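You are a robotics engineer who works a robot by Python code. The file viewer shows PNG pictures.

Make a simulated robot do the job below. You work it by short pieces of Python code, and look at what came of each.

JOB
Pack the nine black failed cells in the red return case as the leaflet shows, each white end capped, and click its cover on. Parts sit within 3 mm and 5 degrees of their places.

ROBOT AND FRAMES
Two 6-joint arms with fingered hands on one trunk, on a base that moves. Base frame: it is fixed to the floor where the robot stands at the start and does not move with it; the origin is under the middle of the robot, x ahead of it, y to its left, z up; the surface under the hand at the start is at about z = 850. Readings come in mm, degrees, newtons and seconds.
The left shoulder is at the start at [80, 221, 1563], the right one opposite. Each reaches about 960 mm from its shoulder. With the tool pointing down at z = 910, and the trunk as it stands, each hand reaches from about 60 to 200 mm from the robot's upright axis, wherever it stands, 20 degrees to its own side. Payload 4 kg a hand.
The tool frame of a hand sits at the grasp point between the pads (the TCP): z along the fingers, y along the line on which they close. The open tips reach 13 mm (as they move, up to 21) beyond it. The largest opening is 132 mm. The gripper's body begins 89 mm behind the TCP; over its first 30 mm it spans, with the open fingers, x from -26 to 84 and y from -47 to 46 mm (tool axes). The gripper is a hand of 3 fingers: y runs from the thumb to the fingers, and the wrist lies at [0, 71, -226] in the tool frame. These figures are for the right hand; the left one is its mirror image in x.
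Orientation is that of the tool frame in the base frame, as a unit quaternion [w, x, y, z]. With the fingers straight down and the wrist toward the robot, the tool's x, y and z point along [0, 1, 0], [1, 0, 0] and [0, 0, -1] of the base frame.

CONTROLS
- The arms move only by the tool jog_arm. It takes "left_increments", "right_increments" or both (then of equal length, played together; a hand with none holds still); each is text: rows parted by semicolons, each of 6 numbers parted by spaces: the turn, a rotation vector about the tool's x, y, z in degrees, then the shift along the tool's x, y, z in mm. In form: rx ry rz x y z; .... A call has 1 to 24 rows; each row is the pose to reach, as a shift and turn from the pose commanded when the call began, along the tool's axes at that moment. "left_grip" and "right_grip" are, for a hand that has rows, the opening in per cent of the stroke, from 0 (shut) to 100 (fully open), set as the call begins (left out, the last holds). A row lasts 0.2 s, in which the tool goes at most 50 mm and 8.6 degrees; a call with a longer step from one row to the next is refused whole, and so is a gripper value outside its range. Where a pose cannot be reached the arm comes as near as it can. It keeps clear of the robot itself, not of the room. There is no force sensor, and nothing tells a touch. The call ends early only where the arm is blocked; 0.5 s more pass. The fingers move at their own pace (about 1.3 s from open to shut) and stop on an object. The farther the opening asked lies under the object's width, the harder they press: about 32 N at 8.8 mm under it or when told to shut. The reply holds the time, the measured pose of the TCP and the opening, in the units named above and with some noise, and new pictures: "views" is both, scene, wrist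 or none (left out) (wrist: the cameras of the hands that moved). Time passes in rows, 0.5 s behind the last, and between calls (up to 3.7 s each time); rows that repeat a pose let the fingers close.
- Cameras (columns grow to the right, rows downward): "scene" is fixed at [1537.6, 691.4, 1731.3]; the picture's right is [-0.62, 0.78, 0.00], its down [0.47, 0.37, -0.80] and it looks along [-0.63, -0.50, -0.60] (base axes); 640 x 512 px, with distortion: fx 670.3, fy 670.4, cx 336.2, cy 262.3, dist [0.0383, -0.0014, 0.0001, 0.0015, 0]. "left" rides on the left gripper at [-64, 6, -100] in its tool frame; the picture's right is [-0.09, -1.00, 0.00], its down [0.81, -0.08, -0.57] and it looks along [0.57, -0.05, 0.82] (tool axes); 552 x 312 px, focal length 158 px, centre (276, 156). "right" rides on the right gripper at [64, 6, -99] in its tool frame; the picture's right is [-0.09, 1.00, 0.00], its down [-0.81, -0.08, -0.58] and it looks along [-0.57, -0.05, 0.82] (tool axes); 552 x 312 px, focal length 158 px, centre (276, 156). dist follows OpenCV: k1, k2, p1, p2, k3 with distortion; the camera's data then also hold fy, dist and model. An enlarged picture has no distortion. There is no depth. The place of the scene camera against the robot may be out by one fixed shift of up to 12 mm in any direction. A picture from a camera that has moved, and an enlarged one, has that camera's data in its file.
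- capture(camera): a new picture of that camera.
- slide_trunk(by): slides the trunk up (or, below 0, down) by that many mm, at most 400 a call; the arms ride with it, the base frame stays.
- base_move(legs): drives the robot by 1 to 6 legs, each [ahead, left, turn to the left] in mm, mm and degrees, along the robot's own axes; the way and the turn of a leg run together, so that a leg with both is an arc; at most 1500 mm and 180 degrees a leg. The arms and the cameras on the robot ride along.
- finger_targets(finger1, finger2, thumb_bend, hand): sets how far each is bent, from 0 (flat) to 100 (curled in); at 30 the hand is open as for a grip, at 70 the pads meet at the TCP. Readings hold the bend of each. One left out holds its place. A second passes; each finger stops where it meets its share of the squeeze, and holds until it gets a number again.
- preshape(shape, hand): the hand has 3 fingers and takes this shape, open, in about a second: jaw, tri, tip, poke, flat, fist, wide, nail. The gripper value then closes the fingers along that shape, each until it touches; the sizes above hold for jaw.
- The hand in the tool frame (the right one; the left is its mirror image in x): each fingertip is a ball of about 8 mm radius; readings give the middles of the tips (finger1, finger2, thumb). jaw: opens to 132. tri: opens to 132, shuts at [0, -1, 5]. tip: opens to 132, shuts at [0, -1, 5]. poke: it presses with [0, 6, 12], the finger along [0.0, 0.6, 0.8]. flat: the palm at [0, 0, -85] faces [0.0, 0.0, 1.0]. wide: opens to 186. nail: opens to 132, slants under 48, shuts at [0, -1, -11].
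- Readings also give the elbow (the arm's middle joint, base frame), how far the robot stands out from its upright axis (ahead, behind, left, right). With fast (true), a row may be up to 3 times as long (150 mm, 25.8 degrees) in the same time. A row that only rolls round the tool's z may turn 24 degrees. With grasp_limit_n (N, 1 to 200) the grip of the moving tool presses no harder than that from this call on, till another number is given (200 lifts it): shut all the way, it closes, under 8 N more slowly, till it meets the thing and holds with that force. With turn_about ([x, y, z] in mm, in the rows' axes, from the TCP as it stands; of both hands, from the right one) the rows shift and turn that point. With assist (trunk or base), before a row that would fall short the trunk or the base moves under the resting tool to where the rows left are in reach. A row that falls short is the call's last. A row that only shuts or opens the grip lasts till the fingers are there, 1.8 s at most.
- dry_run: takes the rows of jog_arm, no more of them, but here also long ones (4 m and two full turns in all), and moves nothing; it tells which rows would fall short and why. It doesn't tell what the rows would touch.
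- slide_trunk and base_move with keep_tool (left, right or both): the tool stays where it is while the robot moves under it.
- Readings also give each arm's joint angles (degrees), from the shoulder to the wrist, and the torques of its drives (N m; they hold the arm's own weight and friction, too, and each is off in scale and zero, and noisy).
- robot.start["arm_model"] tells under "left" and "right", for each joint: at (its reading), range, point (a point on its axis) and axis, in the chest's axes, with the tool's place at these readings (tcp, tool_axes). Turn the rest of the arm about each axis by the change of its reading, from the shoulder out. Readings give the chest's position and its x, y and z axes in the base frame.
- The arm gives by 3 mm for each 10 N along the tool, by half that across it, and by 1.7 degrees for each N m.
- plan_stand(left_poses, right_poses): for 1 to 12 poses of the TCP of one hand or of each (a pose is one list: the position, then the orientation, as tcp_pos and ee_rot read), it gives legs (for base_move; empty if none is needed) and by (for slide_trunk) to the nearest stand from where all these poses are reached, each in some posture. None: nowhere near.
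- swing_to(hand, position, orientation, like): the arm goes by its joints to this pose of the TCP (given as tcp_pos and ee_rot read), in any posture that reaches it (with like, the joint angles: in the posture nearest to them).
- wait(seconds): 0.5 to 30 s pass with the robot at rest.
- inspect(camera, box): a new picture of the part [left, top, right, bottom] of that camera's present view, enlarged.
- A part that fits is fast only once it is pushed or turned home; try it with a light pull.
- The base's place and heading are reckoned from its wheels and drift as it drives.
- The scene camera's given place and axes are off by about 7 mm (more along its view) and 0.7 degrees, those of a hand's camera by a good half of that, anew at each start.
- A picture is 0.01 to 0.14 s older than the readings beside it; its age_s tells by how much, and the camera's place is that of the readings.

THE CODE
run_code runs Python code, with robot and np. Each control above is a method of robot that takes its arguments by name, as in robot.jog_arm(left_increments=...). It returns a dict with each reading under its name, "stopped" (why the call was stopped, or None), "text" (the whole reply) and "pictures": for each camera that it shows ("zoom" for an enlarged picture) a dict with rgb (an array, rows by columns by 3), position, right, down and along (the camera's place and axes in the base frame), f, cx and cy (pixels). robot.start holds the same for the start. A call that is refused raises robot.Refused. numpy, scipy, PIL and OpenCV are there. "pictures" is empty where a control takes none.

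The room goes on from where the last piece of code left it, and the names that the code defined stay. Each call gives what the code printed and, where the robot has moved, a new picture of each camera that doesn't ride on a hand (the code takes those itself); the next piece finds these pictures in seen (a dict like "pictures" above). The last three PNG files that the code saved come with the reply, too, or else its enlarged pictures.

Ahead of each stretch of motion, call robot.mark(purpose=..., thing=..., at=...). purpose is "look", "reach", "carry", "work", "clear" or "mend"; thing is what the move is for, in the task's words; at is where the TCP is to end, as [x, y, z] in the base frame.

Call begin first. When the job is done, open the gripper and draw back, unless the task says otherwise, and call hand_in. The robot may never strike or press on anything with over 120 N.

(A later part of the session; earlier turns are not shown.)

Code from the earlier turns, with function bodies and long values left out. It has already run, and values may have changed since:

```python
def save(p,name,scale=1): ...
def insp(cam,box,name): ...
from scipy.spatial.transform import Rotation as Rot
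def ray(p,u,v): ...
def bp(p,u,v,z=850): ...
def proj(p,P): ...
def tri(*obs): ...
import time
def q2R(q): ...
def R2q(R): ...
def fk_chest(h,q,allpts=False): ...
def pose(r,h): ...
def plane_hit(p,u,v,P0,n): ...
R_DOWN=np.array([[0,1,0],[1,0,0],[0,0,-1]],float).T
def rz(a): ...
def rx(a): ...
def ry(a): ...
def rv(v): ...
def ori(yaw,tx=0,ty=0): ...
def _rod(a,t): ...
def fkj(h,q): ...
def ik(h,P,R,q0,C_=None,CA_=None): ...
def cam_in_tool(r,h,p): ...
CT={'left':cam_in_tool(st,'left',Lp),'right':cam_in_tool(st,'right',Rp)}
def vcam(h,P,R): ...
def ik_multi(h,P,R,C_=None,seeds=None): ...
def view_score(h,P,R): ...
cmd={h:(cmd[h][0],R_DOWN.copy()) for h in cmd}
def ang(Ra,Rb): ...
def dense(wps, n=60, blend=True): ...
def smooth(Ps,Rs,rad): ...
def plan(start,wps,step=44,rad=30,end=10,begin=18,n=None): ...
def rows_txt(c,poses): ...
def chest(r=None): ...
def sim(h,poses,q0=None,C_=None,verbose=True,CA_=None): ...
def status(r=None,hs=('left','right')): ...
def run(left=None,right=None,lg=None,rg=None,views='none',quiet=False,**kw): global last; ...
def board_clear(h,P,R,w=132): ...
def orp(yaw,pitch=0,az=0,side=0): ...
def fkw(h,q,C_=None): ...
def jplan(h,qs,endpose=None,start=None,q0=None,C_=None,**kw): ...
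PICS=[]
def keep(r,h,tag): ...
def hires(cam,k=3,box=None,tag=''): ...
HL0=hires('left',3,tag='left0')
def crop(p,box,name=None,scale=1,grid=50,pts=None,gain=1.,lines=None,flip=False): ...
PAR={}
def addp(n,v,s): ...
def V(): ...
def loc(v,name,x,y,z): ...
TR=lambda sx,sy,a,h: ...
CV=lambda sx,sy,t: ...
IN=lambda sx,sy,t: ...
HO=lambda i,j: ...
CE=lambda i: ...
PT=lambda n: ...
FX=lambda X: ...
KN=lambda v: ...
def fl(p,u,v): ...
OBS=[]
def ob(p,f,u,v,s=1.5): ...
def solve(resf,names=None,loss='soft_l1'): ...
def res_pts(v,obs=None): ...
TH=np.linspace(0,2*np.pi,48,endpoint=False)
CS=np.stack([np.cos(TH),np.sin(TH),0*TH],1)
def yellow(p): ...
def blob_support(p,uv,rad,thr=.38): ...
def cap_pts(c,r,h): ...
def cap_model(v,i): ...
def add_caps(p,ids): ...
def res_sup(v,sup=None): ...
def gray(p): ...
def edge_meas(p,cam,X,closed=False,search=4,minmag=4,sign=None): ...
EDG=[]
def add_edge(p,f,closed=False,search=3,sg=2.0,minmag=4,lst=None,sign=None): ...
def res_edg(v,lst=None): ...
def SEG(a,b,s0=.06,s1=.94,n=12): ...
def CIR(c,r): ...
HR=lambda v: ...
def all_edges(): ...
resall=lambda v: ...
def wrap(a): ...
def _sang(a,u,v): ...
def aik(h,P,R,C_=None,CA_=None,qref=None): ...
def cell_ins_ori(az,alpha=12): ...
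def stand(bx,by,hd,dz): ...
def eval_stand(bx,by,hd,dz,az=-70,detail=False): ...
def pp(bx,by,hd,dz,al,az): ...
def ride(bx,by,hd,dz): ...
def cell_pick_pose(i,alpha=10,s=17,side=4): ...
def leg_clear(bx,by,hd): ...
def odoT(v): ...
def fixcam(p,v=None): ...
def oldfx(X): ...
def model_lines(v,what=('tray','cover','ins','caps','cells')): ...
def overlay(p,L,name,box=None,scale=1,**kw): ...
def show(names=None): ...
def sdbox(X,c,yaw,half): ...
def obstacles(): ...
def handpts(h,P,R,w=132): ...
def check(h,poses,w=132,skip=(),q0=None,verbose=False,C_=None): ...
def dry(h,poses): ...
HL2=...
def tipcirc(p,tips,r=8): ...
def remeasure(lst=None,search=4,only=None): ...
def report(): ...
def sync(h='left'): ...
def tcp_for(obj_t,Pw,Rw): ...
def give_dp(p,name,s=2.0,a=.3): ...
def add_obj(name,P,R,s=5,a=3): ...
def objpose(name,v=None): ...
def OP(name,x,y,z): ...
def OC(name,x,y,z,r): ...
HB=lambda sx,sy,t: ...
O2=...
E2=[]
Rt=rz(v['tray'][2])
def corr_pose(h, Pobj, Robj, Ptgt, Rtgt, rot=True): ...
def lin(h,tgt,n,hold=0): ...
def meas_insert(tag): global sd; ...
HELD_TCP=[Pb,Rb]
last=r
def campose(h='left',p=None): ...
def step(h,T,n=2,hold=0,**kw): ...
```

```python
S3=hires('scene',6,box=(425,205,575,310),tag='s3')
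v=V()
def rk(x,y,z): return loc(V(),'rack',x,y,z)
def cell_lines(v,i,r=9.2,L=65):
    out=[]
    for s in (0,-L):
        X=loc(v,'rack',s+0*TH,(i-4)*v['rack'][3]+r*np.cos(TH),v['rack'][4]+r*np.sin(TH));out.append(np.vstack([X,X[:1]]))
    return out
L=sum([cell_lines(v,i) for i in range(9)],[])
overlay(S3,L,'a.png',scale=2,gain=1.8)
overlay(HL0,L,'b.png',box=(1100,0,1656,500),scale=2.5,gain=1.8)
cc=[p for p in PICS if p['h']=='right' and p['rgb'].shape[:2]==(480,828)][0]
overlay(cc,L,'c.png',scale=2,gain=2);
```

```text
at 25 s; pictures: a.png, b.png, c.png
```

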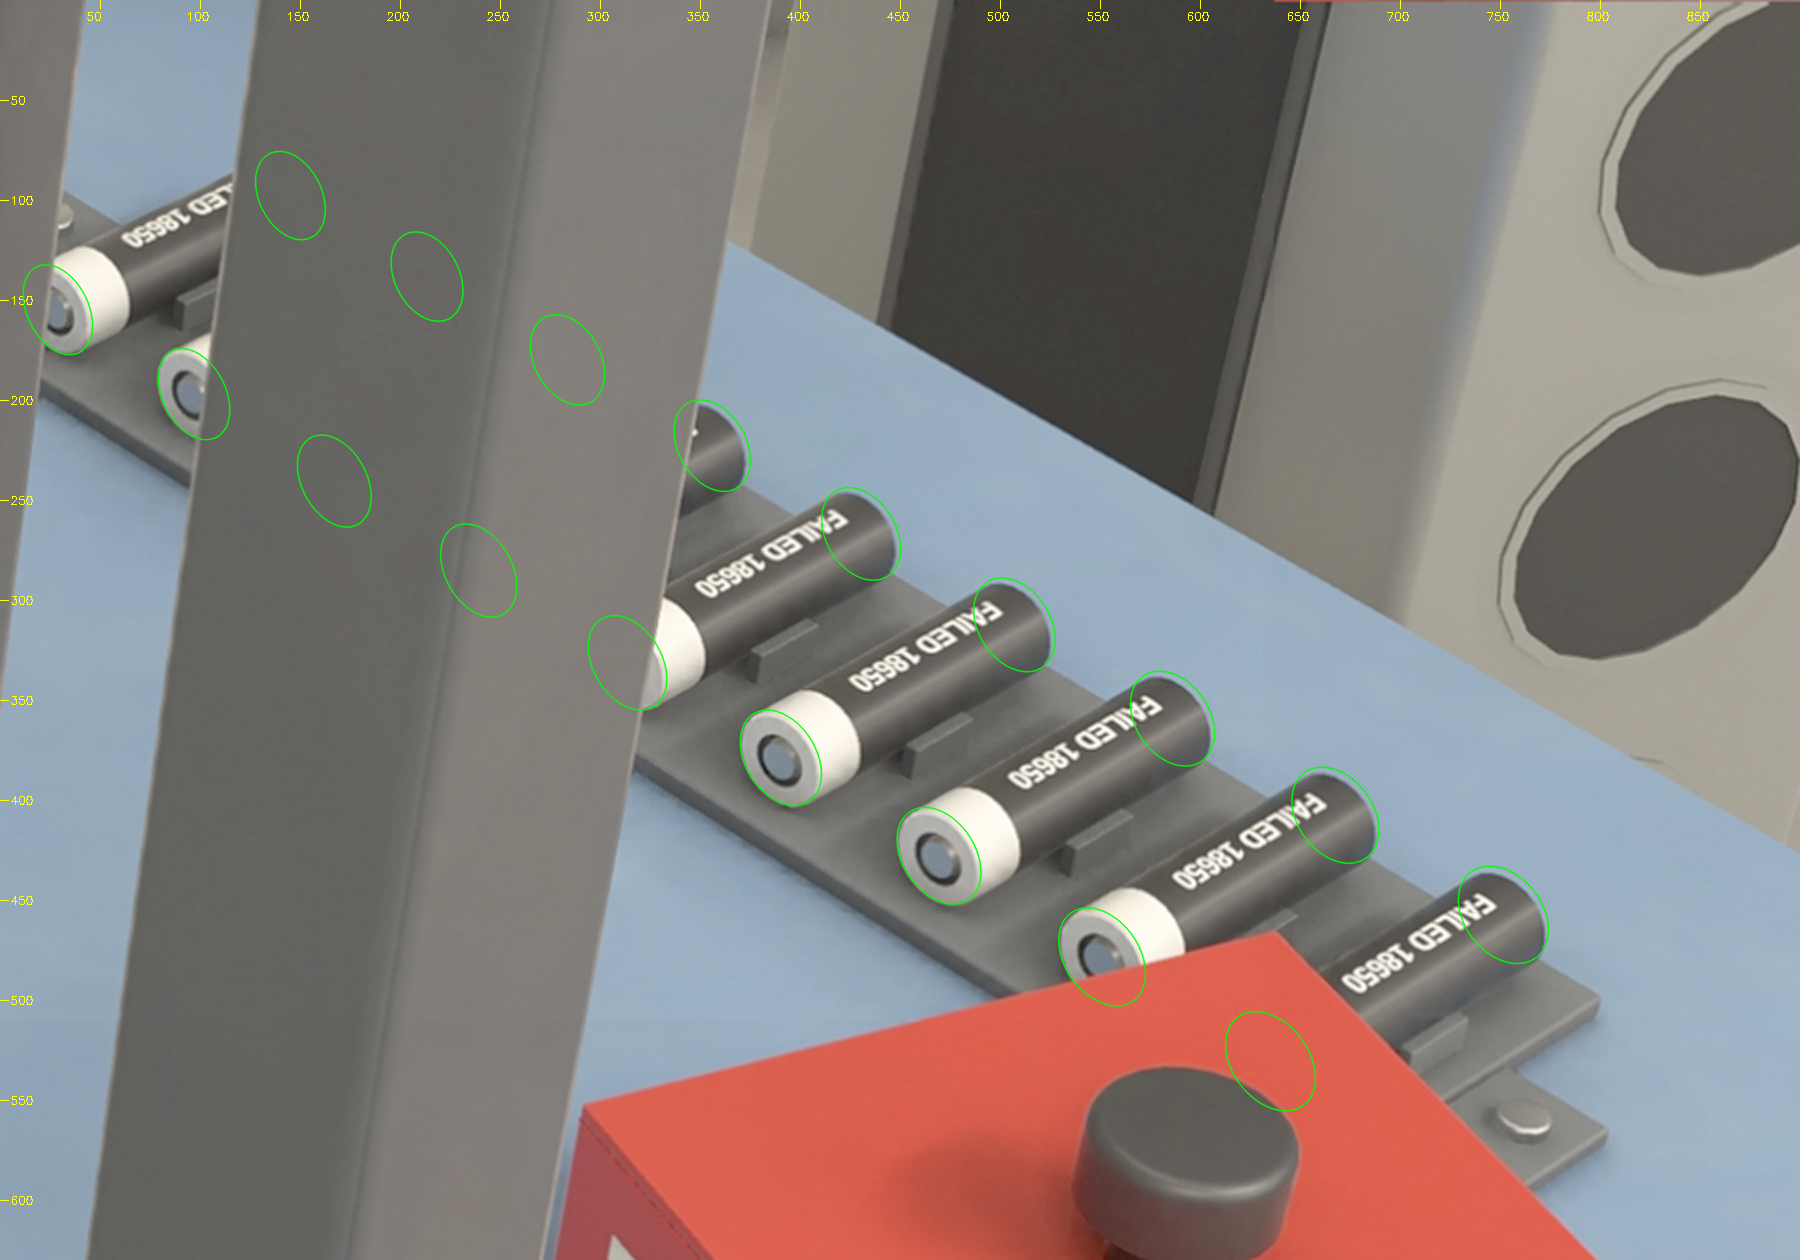

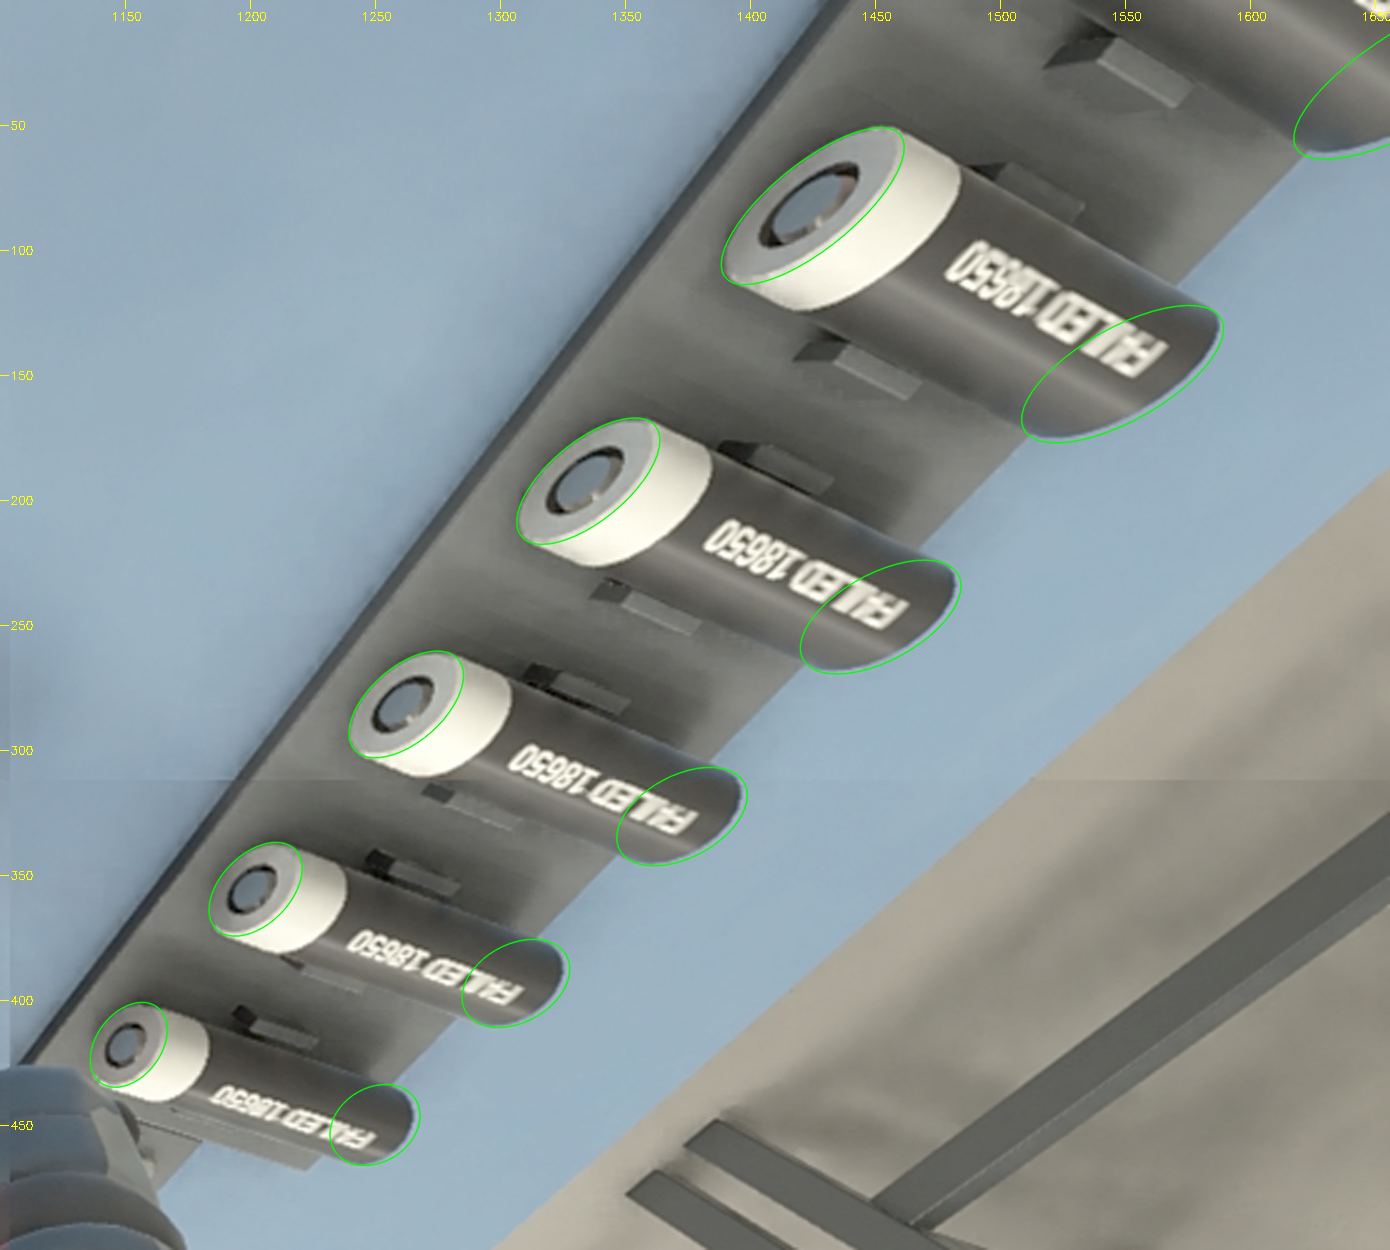

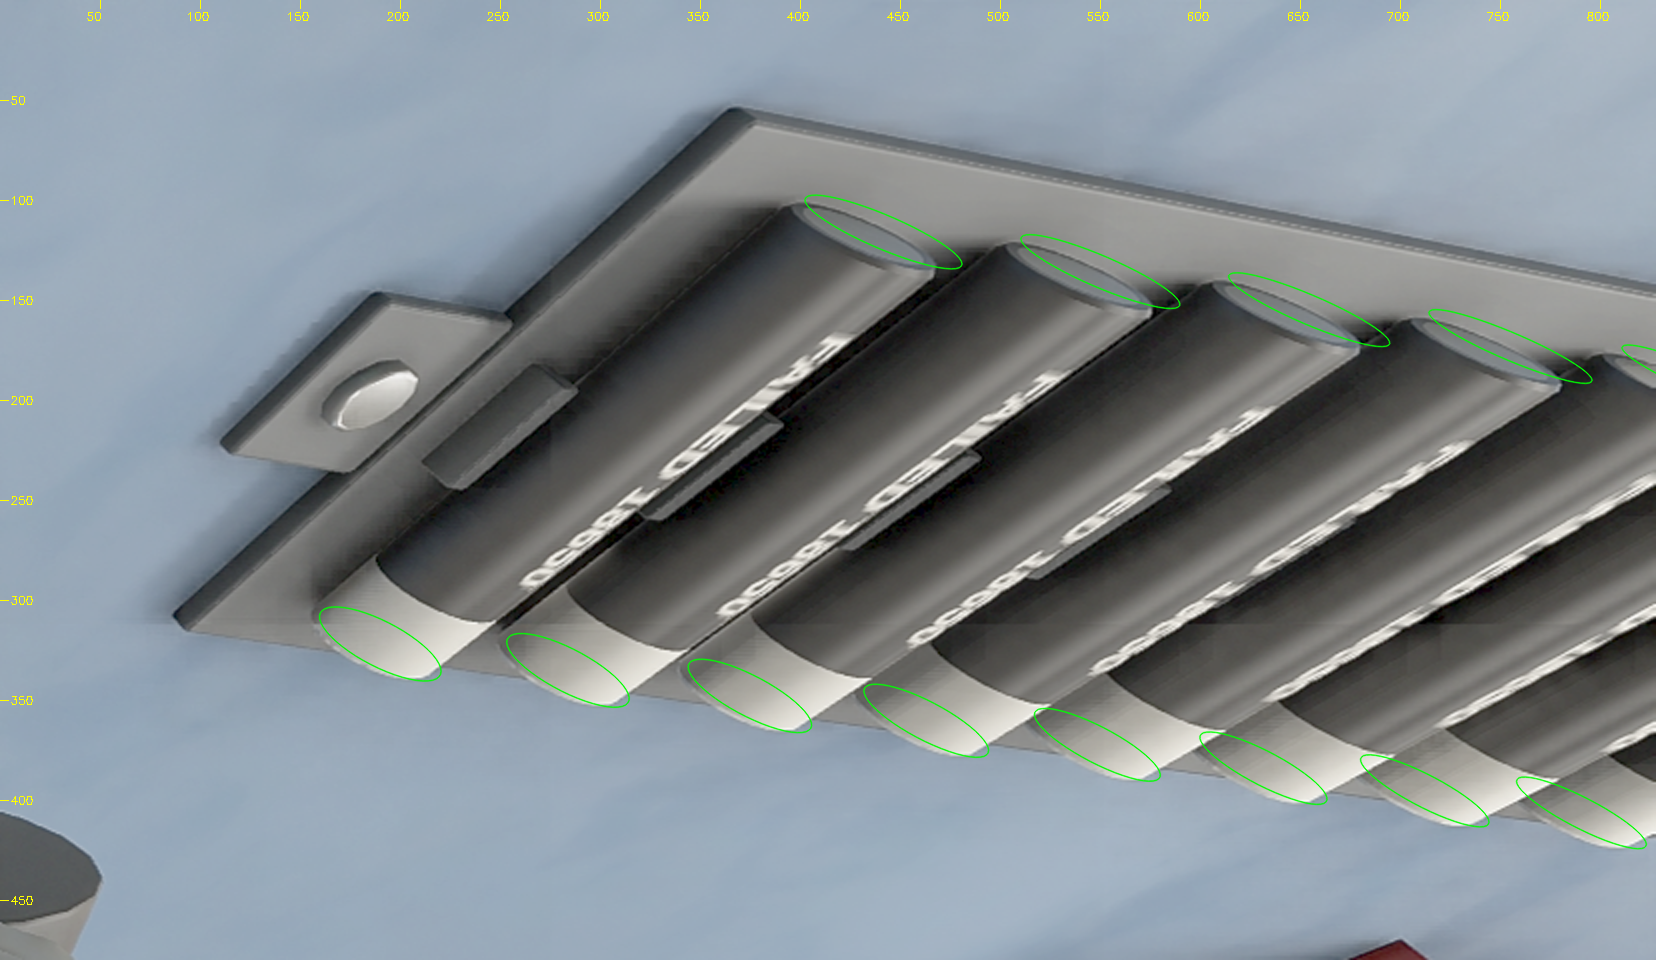

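```python
def inrack(X,i):
    v=V();return rz(v['rack'][2]).T@(X-loc(v,'rack',0,(i-4)*v['rack'][3],0))
c1=fixcam(S3);c2=fixcam(HL0)
for a_,b_ in [((913,752),(620,598)),((972,719),(688,637)),((905,747),(635,585)),((910,779),(589,596))]:
    X,e=tri((c1,a_[0]/2,a_[1]/2),(c2,1100+b_[0]/2.5,b_[1]/2.5));print(inrack(X,5),e)
# cell silhouettes: lines tangent to the cylinder as seen from the camera
def SIL(p,A,B,r,side,s0=.1,s1=.9,n=12):
    s=np.linspace(s0,s1,n)[:,None]
    def f(v):
        a=A(v);b=B(v);c=fixcam(p,v)['position'];u=(b-a)/np.linalg.norm(b-a)
        w=c-a;w=w-u*(w@u);D=np.linalg.norm(w);w/=D;rr=r(v);cs=rr/D
        return a*(1-s)+b*s+rr*(cs*w+side*np.sqrt(1-cs*cs)*np.cross(u,w))
    return f
addp('celld',[9.1,64],[1,3])
CR=lambda v:v['celld'][0]
CB=lambda i:(lambda v:loc(v,'rack',-v['celld'][1],(i-4)*v['rack'][3],v['rack'][4]))
def CEND(i,r,s=0,a0=0,a1=360):
    t=np.radians(np.linspace(a0,a1,16))
    return lambda v:loc(v,'rack',s+0*t,(i-4)*v['rack'][3]+r(v)*np.cos(t),v['rack'][4]+r(v)*np.sin(t))
E3=[]
for i in (5,6):
    for sd_ in (1,-1): add_edge(S3,SIL(S3,CE(i),CB(i),CR,sd_,.03,.16,6),lst=E3,sg=1)
for i in (4,5,6,7,8):
    for sd_ in (1,-1):
        add_edge(HL0,SIL(HL0,CE(i),CB(i),CR,sd_,.03,.16,6),lst=E3,sg=1);add_edge(HL0,SIL(HL0,CE(i),CB(i),CR,sd_,.85,.96,5),lst=E3,sg=1)
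sd=solve(lambda v:res_edg(v,E3),['rack','celld']);show(['rack','celld']);print(np.std(res_edg(V(),E3)))
```

```text
[-24.8  10.5  10.2] [0.1, 0.1]
[-39.5  11.8  11.8] [0.2, 0.2]
[-25.9   8.    9.4] [0.1, 0.1]
[-24.8  11.1   4.5] [0.1, 0.1]
rack [459.66, 211.13, -12.36, 36.19, 13.53] [97.55, 21.22, 0.08, 0.04, 0.16]
celld [9.09, 63.99] [0.03, 3.0]
0.6638576855496667
at 25 s; pictures: none, as the robot has not moved
```

```python
PAR['rack'][0]=np.array([427.6,218.6,-12.31,36,13.5])
for k in PAR:
    if k.startswith('dp_'): PAR[k][1]=np.array([.7,.7,.7,.08,.08,.08])
PAR['celld'][0]=np.array([9.1,64.]);PAR['celld'][2]=np.array([9.1,64.])
# HL4: fixed things only
OBS+= [o for o in O2[4:8]]
EDG+=[e for e in E2[-2:]]
EDG+=E3
for i in (5,6): add_edge(S3,CEND(i,CR,-.5,150,330),sg=2)
for i in (4,5,6,7): add_edge(HL0,CEND(i,lambda v:v['celld'][0],-.5,100,250),sg=3)
for k in [k for k in PAR if k.startswith('dp_l')]: del PAR[k]
names=[k for k in PAR if k!='held']
t0=time.time();sd=solve(resall,names);print(time.time()-t0);show(names);report()
```

```text
24.763718128204346
scene [-1.6, 4.27, -1.62, -0.2, 0.58, -0.79] [1.82, 1.46, 2.22, 0.05, 0.08, 0.06]
left [1.69, 1.38, 2.6, -0.12, -0.11, -0.29] [0.57, 0.79, 1.01, 0.07, 0.07, 0.08]
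right [-1.65, 2.34, 0.8, -0.19, -0.49, 0.15] [0.9, 1.11, 0.97, 0.12, 0.1, 0.08]
zt [850.3] [1.06]
tray [679.36, -121.86, -34.58] [0.72, 0.66, 0.13]
trayd [63.99, 60.73, 58.02, 14.03, 25.81, 3.92] [0.17, 0.21, 0.17, 0.73, 0.33, 1.19]
cover [588.94, 390.45, -30.55] [0.91, 0.87, 0.14]
coverd [64.18, 72.67, 98.6, 15.0] [0.13, 0.24, 1.15, 20.0]
ins [876.01, 319.55, -4.65] [0.72, 0.72, 0.1]
insd [56.96, 33.68, 36.0, 9.52] [0.12, 0.17, 0.08, 0.04]
rack [428.94, 218.67, -12.4, 36.03, 13.92] [1.15, 0.91, 0.12, 0.11, 0.44]
capd [11.6, 13.78] [0.07, 0.21]
cap0 [599.0, -286.94] [0.92, 0.85]
cap1 [529.91, -68.94] [0.81, 0.73]
cap2 [216.53, -238.78] [1.4, 1.27]
cap3 [274.9, -142.72] [1.16, 1.08]
cap4 [806.41, -212.69] [0.81, 0.77]
cap5 [710.39, 27.48] [0.68, 0.6]
cap6 [818.54, -7.18] [0.65, 0.62]
cap7 [849.73, 147.08] [0.62, 0.61]
cap8 [926.19, 126.17] [0.64, 0.63]
st0 [544.16, -124.49, 852.81] [1.15, 1.21, 1.52]
st1 [360.26, -79.41, 854.09] [3.22, 1.81, 2.42]
st2 [444.89, -531.4, 853.12] [10.26, 13.66, 9.25]
odo [0.5, -0.56, 0.07] [0.9, 1.05, 0.09]
dp_HL0 [0.2, -0.43, -0.37, -0.03, 0.02, 0.04] [0.64, 0.67, 0.45, 0.07, 0.06, 0.07]
dp_H1 [0.31, 0.02, -0.23, -0.02, 0.03, -0.02] [0.64, 0.57, 0.59, 0.07, 0.07, 0.07]
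dp_H2 [-0.25, 0.06, 0.09, 0.01, 0.01, 0.03] [0.65, 0.64, 0.66, 0.07, 0.08, 0.07]
dp_HL1 [0.18, 0.4, -0.44, -0.02, -0.04, 0.01] [0.65, 0.69, 0.57, 0.07, 0.07, 0.06]
dp_HR3 [0.17, -0.15, 0.29, -0.0, -0.04, -0.03] [0.69, 0.65, 0.67, 0.08, 0.07, 0.07]
dp_Rp [-0.18, 0.05, 0.05, 0.01, 0.0, -0.0] [0.65, 0.64, 0.64, 0.08, 0.08, 0.08]
dp_HL2 [-0.28, 0.26, 0.26, -0.01, 0.04, -0.06] [0.67, 0.67, 0.44, 0.06, 0.07, 0.06]
dp_HL4 [-0.11, -0.56, 0.5, -0.01, 0.0, 0.01] [0.59, 0.66, 0.49, 0.07, 0.07, 0.06]
celld [9.04, 63.99] [0.04, 3.0]
s1 240 mad 0.21 std 0.43
left0 515 mad 0.25 std 0.63
mid 269 mad 0.24 std 0.38
l1 180 mad 0.27 std 0.35
l2 240 mad 0.13 std 0.18
l4 24 mad 0.11 std 0.15
s3 56 mad 0.11 std 0.21
None (206, 482, 5) [-3.1 -3.5]
None (407, 349, 5) [-4.2 -3.5]
at 25 s; pictures: none, as the robot has not moved
```

```python
v=V()
for k in ['scene','left','right','zt','trayd','insd','capd','coverd','odo']: PAR[k][2]=PAR[k][0].copy()
ZT=v['zt'][0]
addp('box',np.r_[loc(v,'tray',1.06,.4,0)[:2],v['tray'][2]+.07],[1,1,.5]);BOXTOP=37.8
TRAYH=38
def pick_ori(alpha,side):
    a=V()['rack'][2];return rz(a)@rx(side)@ry(alpha)@rz(90)@R_DOWN
def cell_pick_pose(i,alpha=10,s=17,side=8,lat=0,up=0):
    # the point between the tips [0,0,4.5] sits s from the white end, so high that the lowest tip just clears the plate
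    v=V();R=pick_ori(alpha,side)
    tips=np.array([[-12,17,0],[12,17,0],[0,-17,0]])@R.T
    zc=5+8.3-tips[:,2].min()+up
    return loc(v,'rack',-s,(i-4)*v['rack'][3]+lat,zc)-R@[0,0,4.5],R
G,RG=cell_pick_pose(0);print(G,(np.array([[-12,17,4.5],[12,17,4.5],[0,-17,4.5]])@RG.T+G)[:,2]-ZT-14)
for i in range(9): print(i,*aik('left',*cell_pick_pose(i)))
P0,R0_=cmd['left']
lift=plan(cmd['left'],[(P0+[0,0,36],R0_)],step=25,begin=10,end=22)
Hv=(G+[0,0,32],RG)
pth=plan(lift[-1],[(P0+[-10,15,60],R0_),([560,20,955],pick_ori(4,4)),(G+[12,0,62],RG),Hv],rad=40,begin=22,end=8)
check('left',lift,skip=('tray',));check('left',pth,w=60,verbose=True)
```

```text
[382.   80.8 870.4] [ 2.   6.1 -0.7]
0 [-47.4 -27.5   0.  104.7  23.9 -51.6 152.4] 19.571307900460738
1 [-42.6 -32.2   0.  107.2  26.9 -51.6 145.8] 26.195432305913982
2 [-35.2 -36.7   0.  109.1  30.6 -52.8 136.4] 29.327496249716262
3 [-23.2 -40.6   0.  110.5  34.4 -56.8 123. ] 25.429731713687033
4 [ -3.  -43.4   0.  111.2  36.2 -66.1 104.2] 22.592020683228213
5 [ 25.9 -44.3   0.  111.4  31.7 -80.7  80.7] 21.72187536734475
6 [ 52.9 -42.7   0.  111.1  22.5 -93.2  59.1] 21.755027632535956
7 [  70.3  -39.5    0.   110.1   14.6 -100.6   44.3] 14.38912773733999
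8 [  80.7  -35.4    0.   108.6    9.3 -105.2   34.9] 9.849591708829507
rows 2 margins [41, 38] maxdq 5
clear {'table': (40, 0)}
0 [ 663.9 -104.4  942.2] [-14.8  11.5   0.   78.9  38.6 -80.6 102.2] 34
1 [637.9 -72.7 949.8] [-15.    4.8   0.   88.8  37.  -81.  109. ] 34
2 [610.9 -40.6 951.6] [-15.4  -1.8   0.   96.7  35.1 -79.8 115.5] 35
3 [583.9  -8.5 953.4] [-15.9  -8.2   0.  103.7  32.9 -78.  121.8] 37
4 [552.3  18.9 953. ] [-17.7 -14.1   0.  109.1  30.9 -75.9 127.4] 38
5 [514.5  36.7 948.8] [-21.8 -18.9   0.  112.3  29.4 -73.3 132.1] 35
6 [475.4  51.  943.5] [-27.5 -22.9   0.  114.3  27.9 -70.2 137.3] 33
7 [436.4  65.3 938.1] [-34.5 -26.4   0.  115.7  25.9 -66.5 143.9] 28
8 [404.9  75.9 928.1] [-41.4 -28.6   0.  115.3  24.  -62.3 150.3] 22
9 [386.9  80.8 914.6] [-46.  -29.2   0.  113.3  22.7 -58.5 154.1] 18
10 [382.   80.8 902.4] [-47.4 -28.9   0.  111.   22.5 -56.2 154.9] 17
rows 11 margins [34, 34, 35, 37, 38, 35, 33, 28, 22, 18, 17] maxdq 16
clear {'table': (34, 10), 'rack': (18, 10), 'tray': (41, 0)}
at 25 s; pictures: none, as the robot has not moved
```

```python
G,RG=cell_pick_pose(0,8,17,6,-.8);Hv=(G+[0,0,28],RG)
pth=plan(lift[-1],[(P0+[-10,15,60],R0_),([560,20,955],pick_ori(4,3)),(G+[12,0,62],RG),Hv],rad=40,begin=22,end=7)
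run(left=lift,quiet=True)
robot.mark(purpose='reach',thing='failed cell 1',at=list(map(float,G)))
r=run(left=pth,lg=22/1.32);print(r['left_fingertips'],r['left_bend'],campose()[0]-cmd['left'][0])
HC=hires('left',3,tag='c0')
L=sum([cell_lines(V(),i,9.05,64) for i in range(9)],[])
overlay(HC,L+tipcirc(HC,r['left_fingertips']),'a.png',grid=100,gain=1.5)
Sx=hires('scene',6,box=(390,130,497,260),tag='sx');crop(Sx,(0,0,640,780),'b.png',gain=1.5);
```

```text
t 28.6 stopped None chest [216.1, 154.6, 1561.6] base [215.7, 154.3, -33.9]
left [381.5  79.6 895.2] err [-0.2 -0.6 -2.6] [ 0.  -0.1 -0.1] w 21.2 q [-50.1, -30.2, 0.0, 110.8, 20.9, -51.3, 155.7]
[[-11.7, 18.6, 5.2], [12.6, 18.5, 5.8], [0.3, -19.7, 3.8]] [64.0, 63.0, 63.0] [ 1.4  0.6 -2.2]
at 29 s; pictures: scene, a.png, b.png
```

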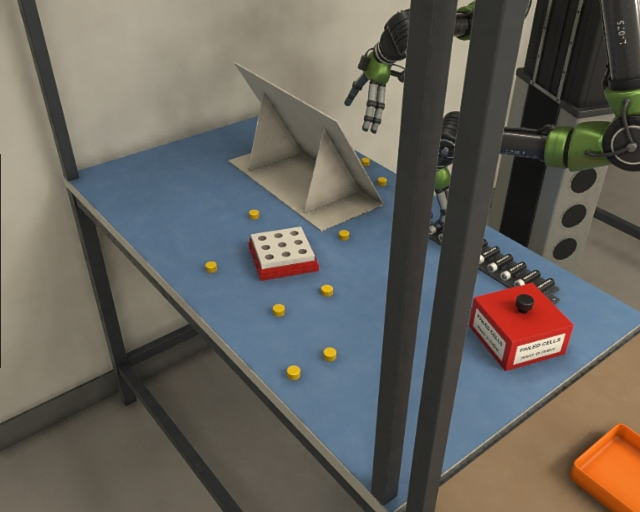

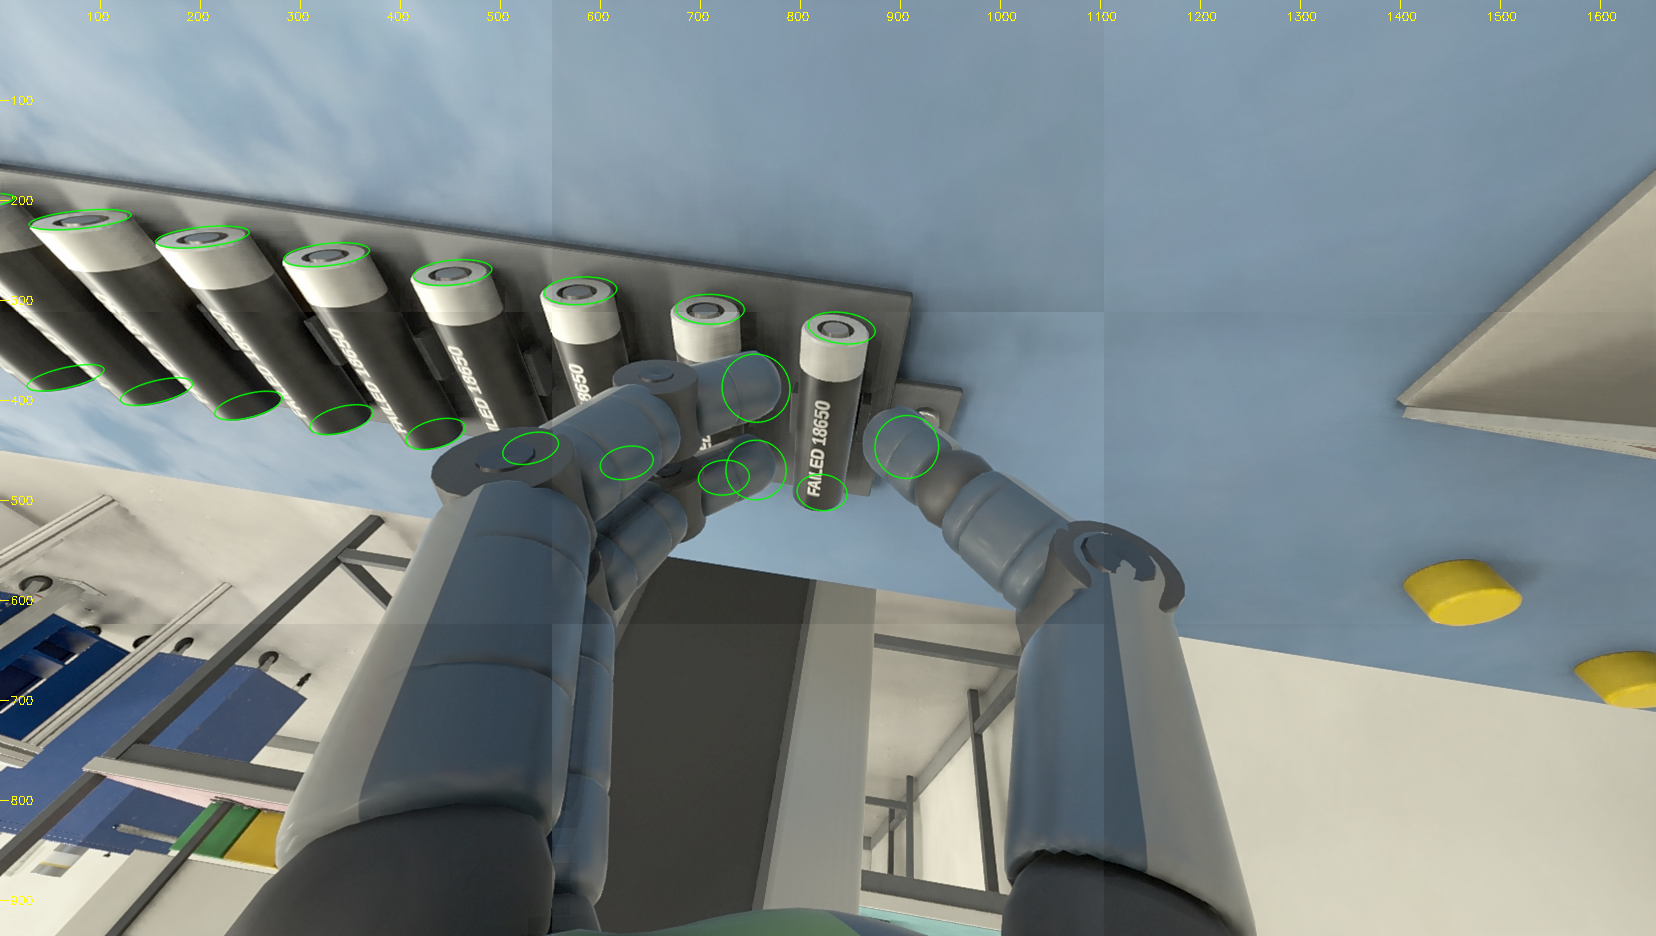

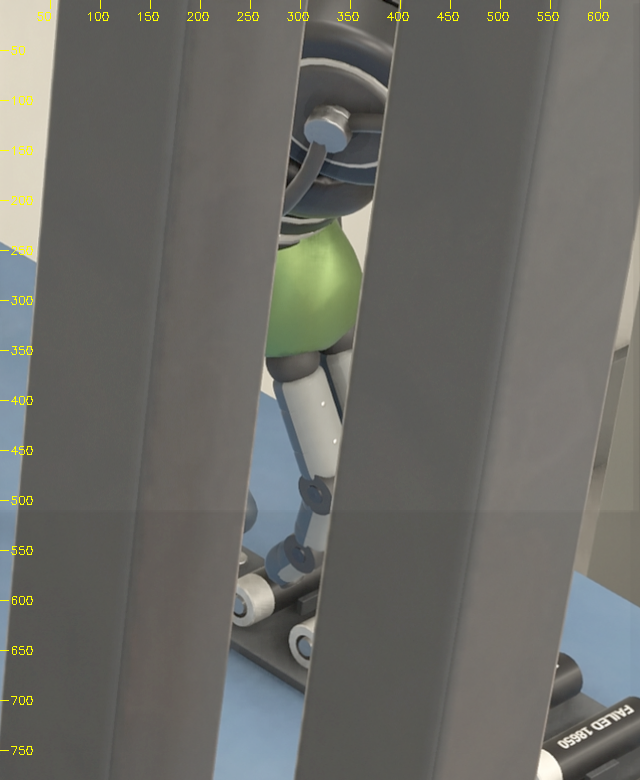

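```python
def toolcam(p):
    # this picture's camera in the tool frame (mount error included)
    h=p['h'];t,M=CT[h];d=V()[h];t=t+M@d[:3];M=M@Rot.from_rotvec(np.radians(d[3:])).as_matrix()
    return dict(position=t,right=M[:,0],down=M[:,1],along=M[:,2],f=p['f'],cx=p['cx'],cy=p['cy'],rgb=p['rgb'])
tc=toolcam(HC)
ex=np.array([1.,0,0])
for nm,uv,x in [('f1 dist knuckle',(657,376),-21.5),('f1 mid',(505,458),-23),('f2 dist',(668,468),2.5),('thumb mid',(1117,556),-11.5),('f1 tip',(749,385),-12),('f2 tip',(747,463),12),('th tip',(897,440),0),('k edge',(613,376),-21.5),('k edge2',(698,380),-21.5)]:
    print(nm,plane_hit(tc,*uv,ex*x,ex))
tc2=toolcam(HL2)
for nm,uv,x in [('open f1 dist knuckle',(445,373),-21.5),('open f1 mid',(372,478),-23)]: print(nm,plane_hit(tc2,*uv,ex*x,ex))
Z=hires('left',6,box=(184,90,368,194),tag='z');tz=toolcam(Z)
def circ3(c,X,r):
    d=X-c['position'];d/=np.linalg.norm(d);e1=np.cross(d,[0.3,0.1,1.]);e1/=np.linalg.norm(e1);e2=np.cross(d,e1)
    Y=X+r*(CS[:,:1]*e1+CS[:,1:2]*e2);return np.vstack([Y,Y[:1]])
crop(Z,(0,0,1104,624),'a.png',scale=1.5,gain=1.5,lines=[proj(tz,circ3(tz,np.array(t,float),8)) for t in [[-12,18.6,5],[12,18.6,5],[0,-19.5,4]]]);
```

```text
f1 dist knuckle [-21.5  33.  -15.3]
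f1 mid [-23.   43.3 -46.4]
f2 dist [  2.5  34.4 -11.4]
thumb mid [-11.5 -46.  -44.1]
f1 tip [-12.   18.6   3.9]
f2 tip [12.  19.5  6.4]
th tip [  0.  -18.6   4.7]
k edge [-21.5  40.5 -16.9]
k edge2 [-21.5  25.4 -15.4]
open f1 dist knuckle [-21.5  67.3 -21.4]
open f1 mid [-23.   55.3 -52.4]
at 29 s; pictures: a.png
```

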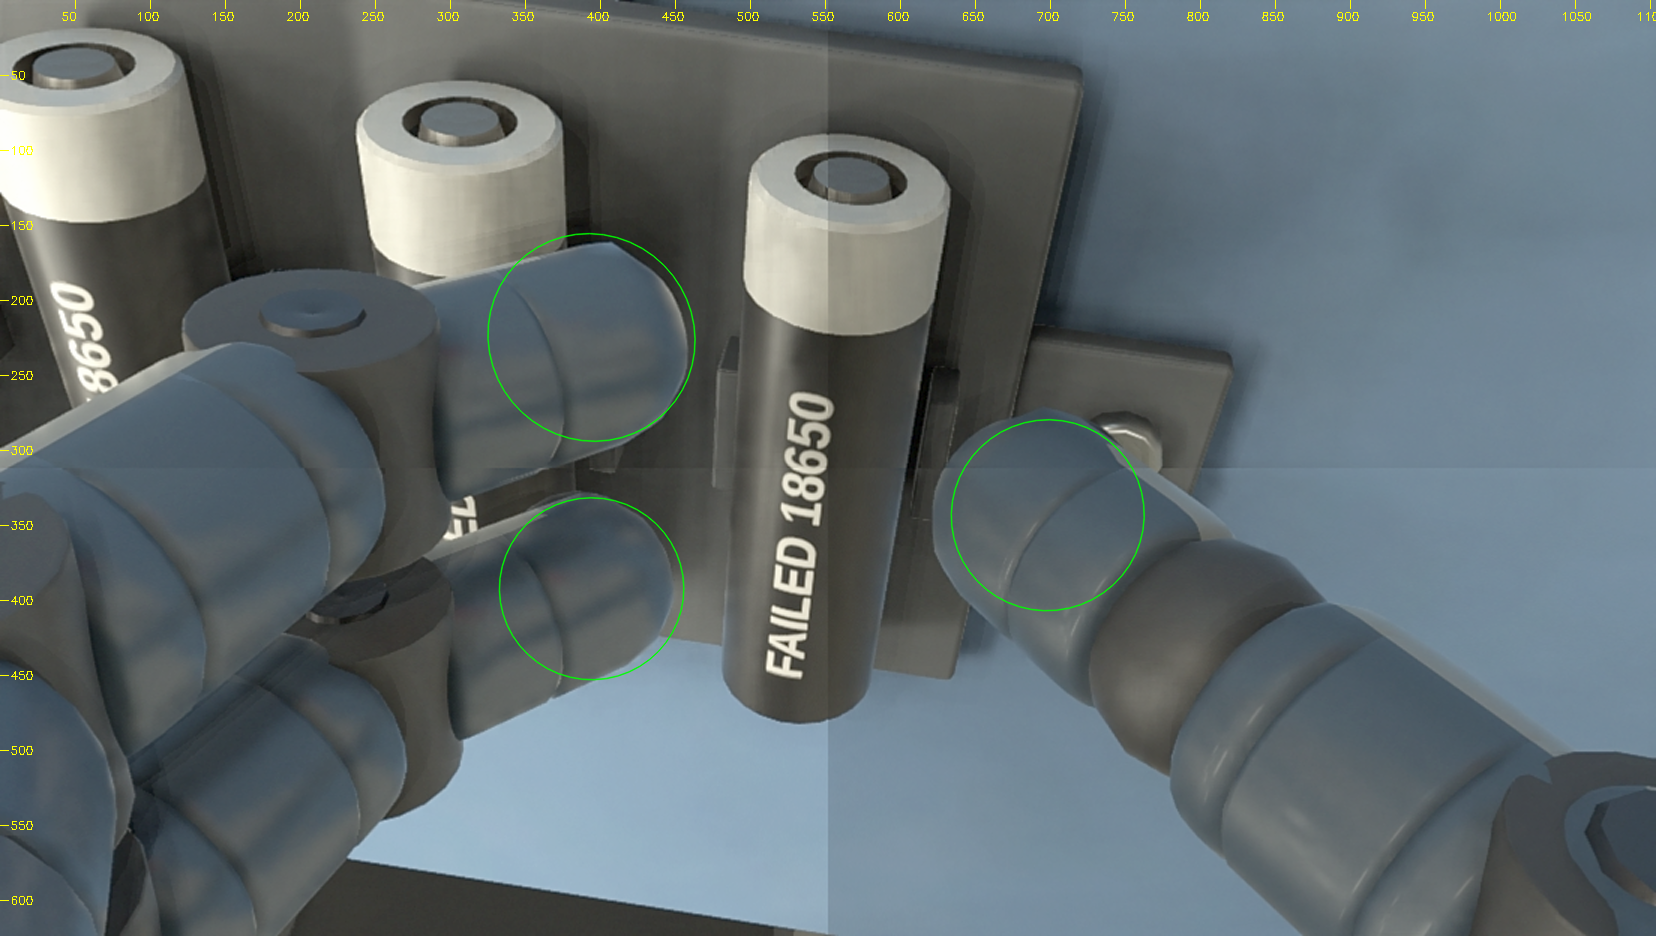

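```python
CELL=dict(R=9.05,L=64.3,ring=5.2,band=10.0)
addp('cellf',[5.2,10.,9.05],[.5,2,.2])
def true_tcp(p):
    c=fixcam(p);t=toolcam(p);Mw=np.array([c['right'],c['down'],c['along']]).T;Mt=np.array([t['right'],t['down'],t['along']]).T
    R=Mw@Mt.T;return c['position']-R@t['position'],R
def finger_caps(P,R,w=19,h='left'):
    o=w/2+8;k=(w-21)/111;out=[]
    for x,s in [(-12,1),(12,1),(0,-1)]:
        ch=[[x,s*o+.5,5],[x,s*(33.5+34*k),-14-7*k],[x,s*(44+11*k),-45-7*k],[x,s*30,-92]]
        for a_,b_,r_ in zip(ch[:-1],ch[1:],(9.3,11.5,14)): out.append((P+R@np.array(a_),P+R@np.array(b_),r_))
    return out
def seg_dist(c,X,a,b):
    # distance between segments c->X (many) and a->b
    d1=X-c;d2=b-a;r=c-a;A=(d1*d1).sum(1);e=d2@d2;f=d2@r;C_=d1@r;B=d1@d2
    s=np.clip((B*f-C_*e)/np.maximum(A*e-B*B,1e-9),0,1);t=np.clip((B*s+f)/e,0,1);s=np.clip((B*t-C_)/A,0,1)
    return np.linalg.norm(c+d1*s[:,None]-(a+t[:,None]*d2),axis=1)
def visible(c,X,occ):
    ok=np.ones(len(X),bool)
    for a_,b_,r_ in occ: ok&=seg_dist(c,X,a_,b_)>r_
    return ok
def edge2(lst,p,f,closed=False,search=3,sg=1.,occ=(),sel=None,minmag=5,sign=None):
    cam=fixcam(p);X=f(V());idx,m,n=edge_meas(p,cam,X,closed,search,minmag,sign)
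    ok=visible(cam['position'],X,occ)
    if sel is not None: ok&=sel
    k=ok[idx]
    if k.sum()>1: lst.append((p,f,idx[k],m[k],n[k],sg))
def circ_f(pf,r,z,n=32):
    t=np.linspace(0,2*np.pi,n,endpoint=False);U=np.stack([np.cos(t),np.sin(t),0*t],1)
    def f(v):
        P,R=pf(v);return P+(U*r(v)+[0,0,z(v)])@R.T
    return f
K=lambda x:(lambda v:x)
def axpt(pf,z): 
    def f(v):
        P,R=pf(v);return P+R[:,2]*z
    return f
def facing(p,pf,f):
    v=V();P,R=pf(v);X=f(v);u=R[:,2];n=X-P;n=n-np.outer(n@u,u);n/=np.linalg.norm(n,axis=1)[:,None]
    d=fixcam(p)['position']-X;d=d-np.outer(d@u,u);d/=np.linalg.norm(d,axis=1)[:,None];return (n*d).sum(1)
def cell_edges(lst,p,pf,occ=(),search=3,body=(12,62),bottom=False,top=True,sg=1.):
    Rr=lambda v:v['cellf'][2]
    if top:
        edge2(lst,p,circ_f(pf,lambda v:v['cellf'][0],K(0)),True,search,sg,occ,sign=None)
    f=circ_f(pf,Rr,lambda v:-v['cellf'][1]);edge2(lst,p,f,True,search,sg,occ,facing(p,pf,f)>.3,minmag=15)
    for s_ in (1,-1):
        edge2(lst,p,SIL(p,axpt(pf,-1.5),axpt(pf,-8.5),Rr,s_,0,1,6),False,search,sg,occ)
        if body: edge2(lst,p,SIL(p,axpt(pf,-body[0]),axpt(pf,-body[1]),Rr,s_,0,1,24),False,search,sg,occ,minmag=10)
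    if bottom:
        f=circ_f(pf,Rr,lambda v:-v['cellL'][0]);edge2(lst,p,f,True,search,sg,occ,facing(p,pf,f)>.3,minmag=10)
addp('cellL',63.7,1)
def lying(i,name=None):
    def pf(v):
        e=v[name] if name else np.zeros(3)
        P=loc(v,'rack',e[0],(i-4)*v['rack'][3]+e[1],v['rack'][4]);return P,rz(v['rack'][2]+e[2])@ry(90)
    return pf
def draw_edges(p,lst,name=None,box=None,scale=1,gain=1.3,extra=None):
    v=V();c=fixcam(p);pts=[];ls=[]
    for q,f,idx,m,n,sg in lst:
        if q is p: pts+=list(m);ls.append(proj(c,f(v)))
    H,W=p['rgb'].shape[:2]
    return crop(p,box or (0,0,W,H),name,scale,pts=pts,gain=gain,lines=extra)
def meas_pick(i,others,w=21,fitdims=False):
    global sd
    p=hires('left',6,box=(184,80,368,184),tag='pick%d'%i);give_dp(p,'pick',1.,.1);addp('lie',np.zeros(3),[.7,.4,.5])
    for it,srch in enumerate((14,7,3,2)):
        occ=finger_caps(*true_tcp(p),w);E=[]
        cell_edges(E,p,lying(i,'lie'),occ,srch,body=(50,62),top=it>0)
        for j in others[:2]: cell_edges(E,p,lying(j),occ,srch,body=None,top=it>0,sg=3)
        sd=solve(lambda v:res_edg(v,E),['dp_pick','lie']+(['cellf'] if fitdims and it>1 else []))
    show(['dp_pick','lie']);print('res',np.std(res_edg(V(),E)).round(2),len(res_edg(V(),E)))
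    return p,E
pk,E=meas_pick(0,[1,2],fitdims=True);show(['cellf']);draw_edges(pk,E,'a.png',scale=1.5)
Pt,Rt_=true_tcp(pk);print('true-cmd',Pt-cmd['left'][0],np.degrees(Rot.from_matrix(Rt_@cmd['left'][1].T).as_rotvec()))
```

```text
dp_pick [0.58, -1.69, 0.21, 0.0, 0.03, 0.01] [0.29, 0.3, 0.41, 0.09, 0.1, 0.09]
lie [-0.07, 0.06, 0.22] [0.11, 0.17, 0.1]
res 0.32 181
cellf [5.09, 10.86, 9.09] [0.04, 0.07, 0.04]
true-cmd [ 1.9 -1.1 -1.9] [-0.1 -0.1 -0.2]
at 29 s; pictures: a.png
```

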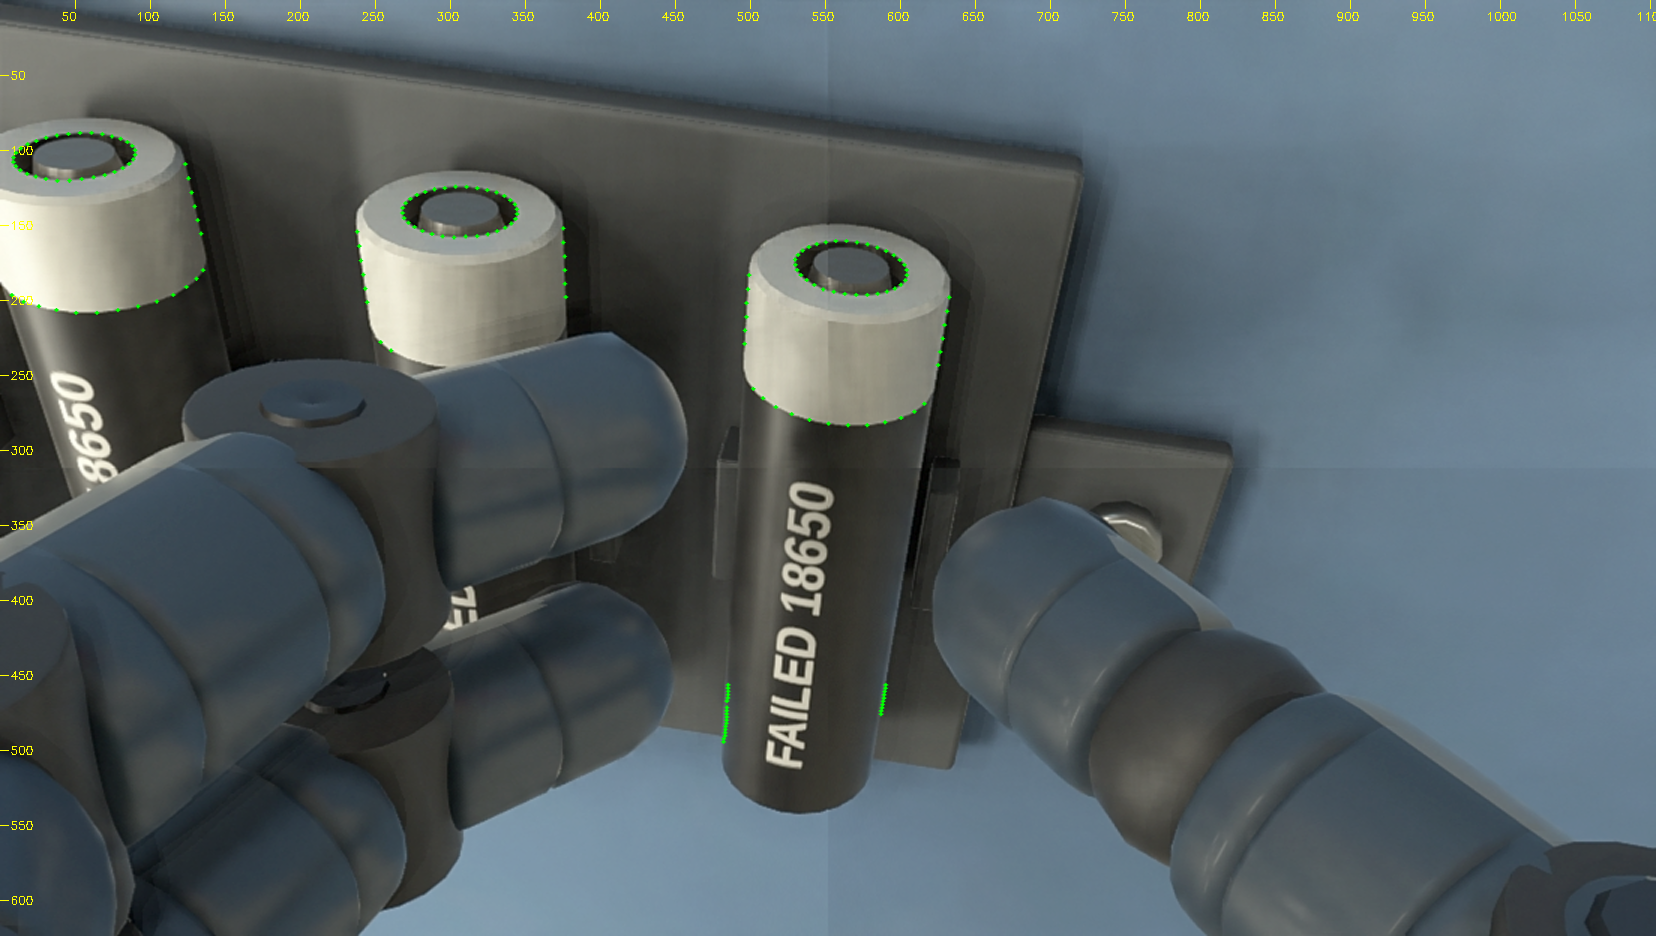

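```python
PAR['cellf'][2]=PAR['cellf'][0].copy()
TIPS=np.array([[-12,19.1,5],[12,19.1,5],[0,-18.2,4.3]])
ALPHA=8;SIDE=11;SG=16.5
def pick_target(i,name=None,alpha=None,side=None,up=.5):
    v=V();R=pick_ori(ALPHA if alpha is None else alpha,SIDE if side is None else side)
    e=v[name] if name else np.zeros(3);R=rz(e[2])@R
    Ra=rz(v['rack'][2]+e[2]);tr=TIPS@R.T@Ra
    off=np.array([-SG-tr[2,0],17.9-tr[:2,1].mean(),(8.2-9.05+up)-tr[:,2].min()])
    return lying(i,name)(v)[0]+Ra@off,R
def to_true(h,p,tgt):
    # commanded pose that brings the true tool pose (seen in picture p) to tgt
    Pt,Rt_=true_tcp(p);return cmd[h][0]+(tgt[0]-Pt),tgt[1]@Rt_.T@cmd[h][1]
def tips_vs_cell(p,i):
    v=V();P,R=true_tcp(p);C0=lying(i,'lie')(v)[0];return np.round((P+TIPS@R.T-C0)@rz(v['rack'][2]),1)
G=pick_target(0,'lie');T=to_true('left',pk,G)
print(tips_vs_cell(pk,0))
pth=plan(cmd['left'],[(T[0]+[0,0,15],T[1]),T],step=8,rad=4,begin=8,end=4)
print(len(pth));run(left=pth)
pk,E=meas_pick(0,[1,2]);draw_edges(pk,E,'a.png',scale=1.5);print(tips_vs_cell(pk,0),last['left_fingertips'])
```

```text
[[ -2.9  17.7  27.1]
 [-26.7  17.4  30.3]
 [-14.8 -19.6  25.5]]
4
t 30.0 stopped None chest [216.0, 154.5, 1561.6] base [215.7, 154.3, -33.9]
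left [380.3  79.8 873.6] err [ 0.2 -0.9  0.2] [-0.  0.  0.] w 21.6 q [-52.7, -26.6, 0.0, 105.5, 16.8, -53.4, 161.1]
dp_pick [0.42, -0.54, -0.89, 0.01, 0.03, 0.01] [0.21, 0.25, 0.2, 0.09, 0.09, 0.09]
lie [-0.05, 0.05, 0.04] [0.11, 0.12, 0.1]
res 0.48 155
[[ -6.1  18.    6.4]
 [-29.9  17.2   9.8]
 [-17.7 -19.2   1.6]] [[-11.7, 18.6, 5.2], [12.6, 18.5, 5.8], [0.2, -18.4, 4.1]]
at 30 s; pictures: scene, a.png
```

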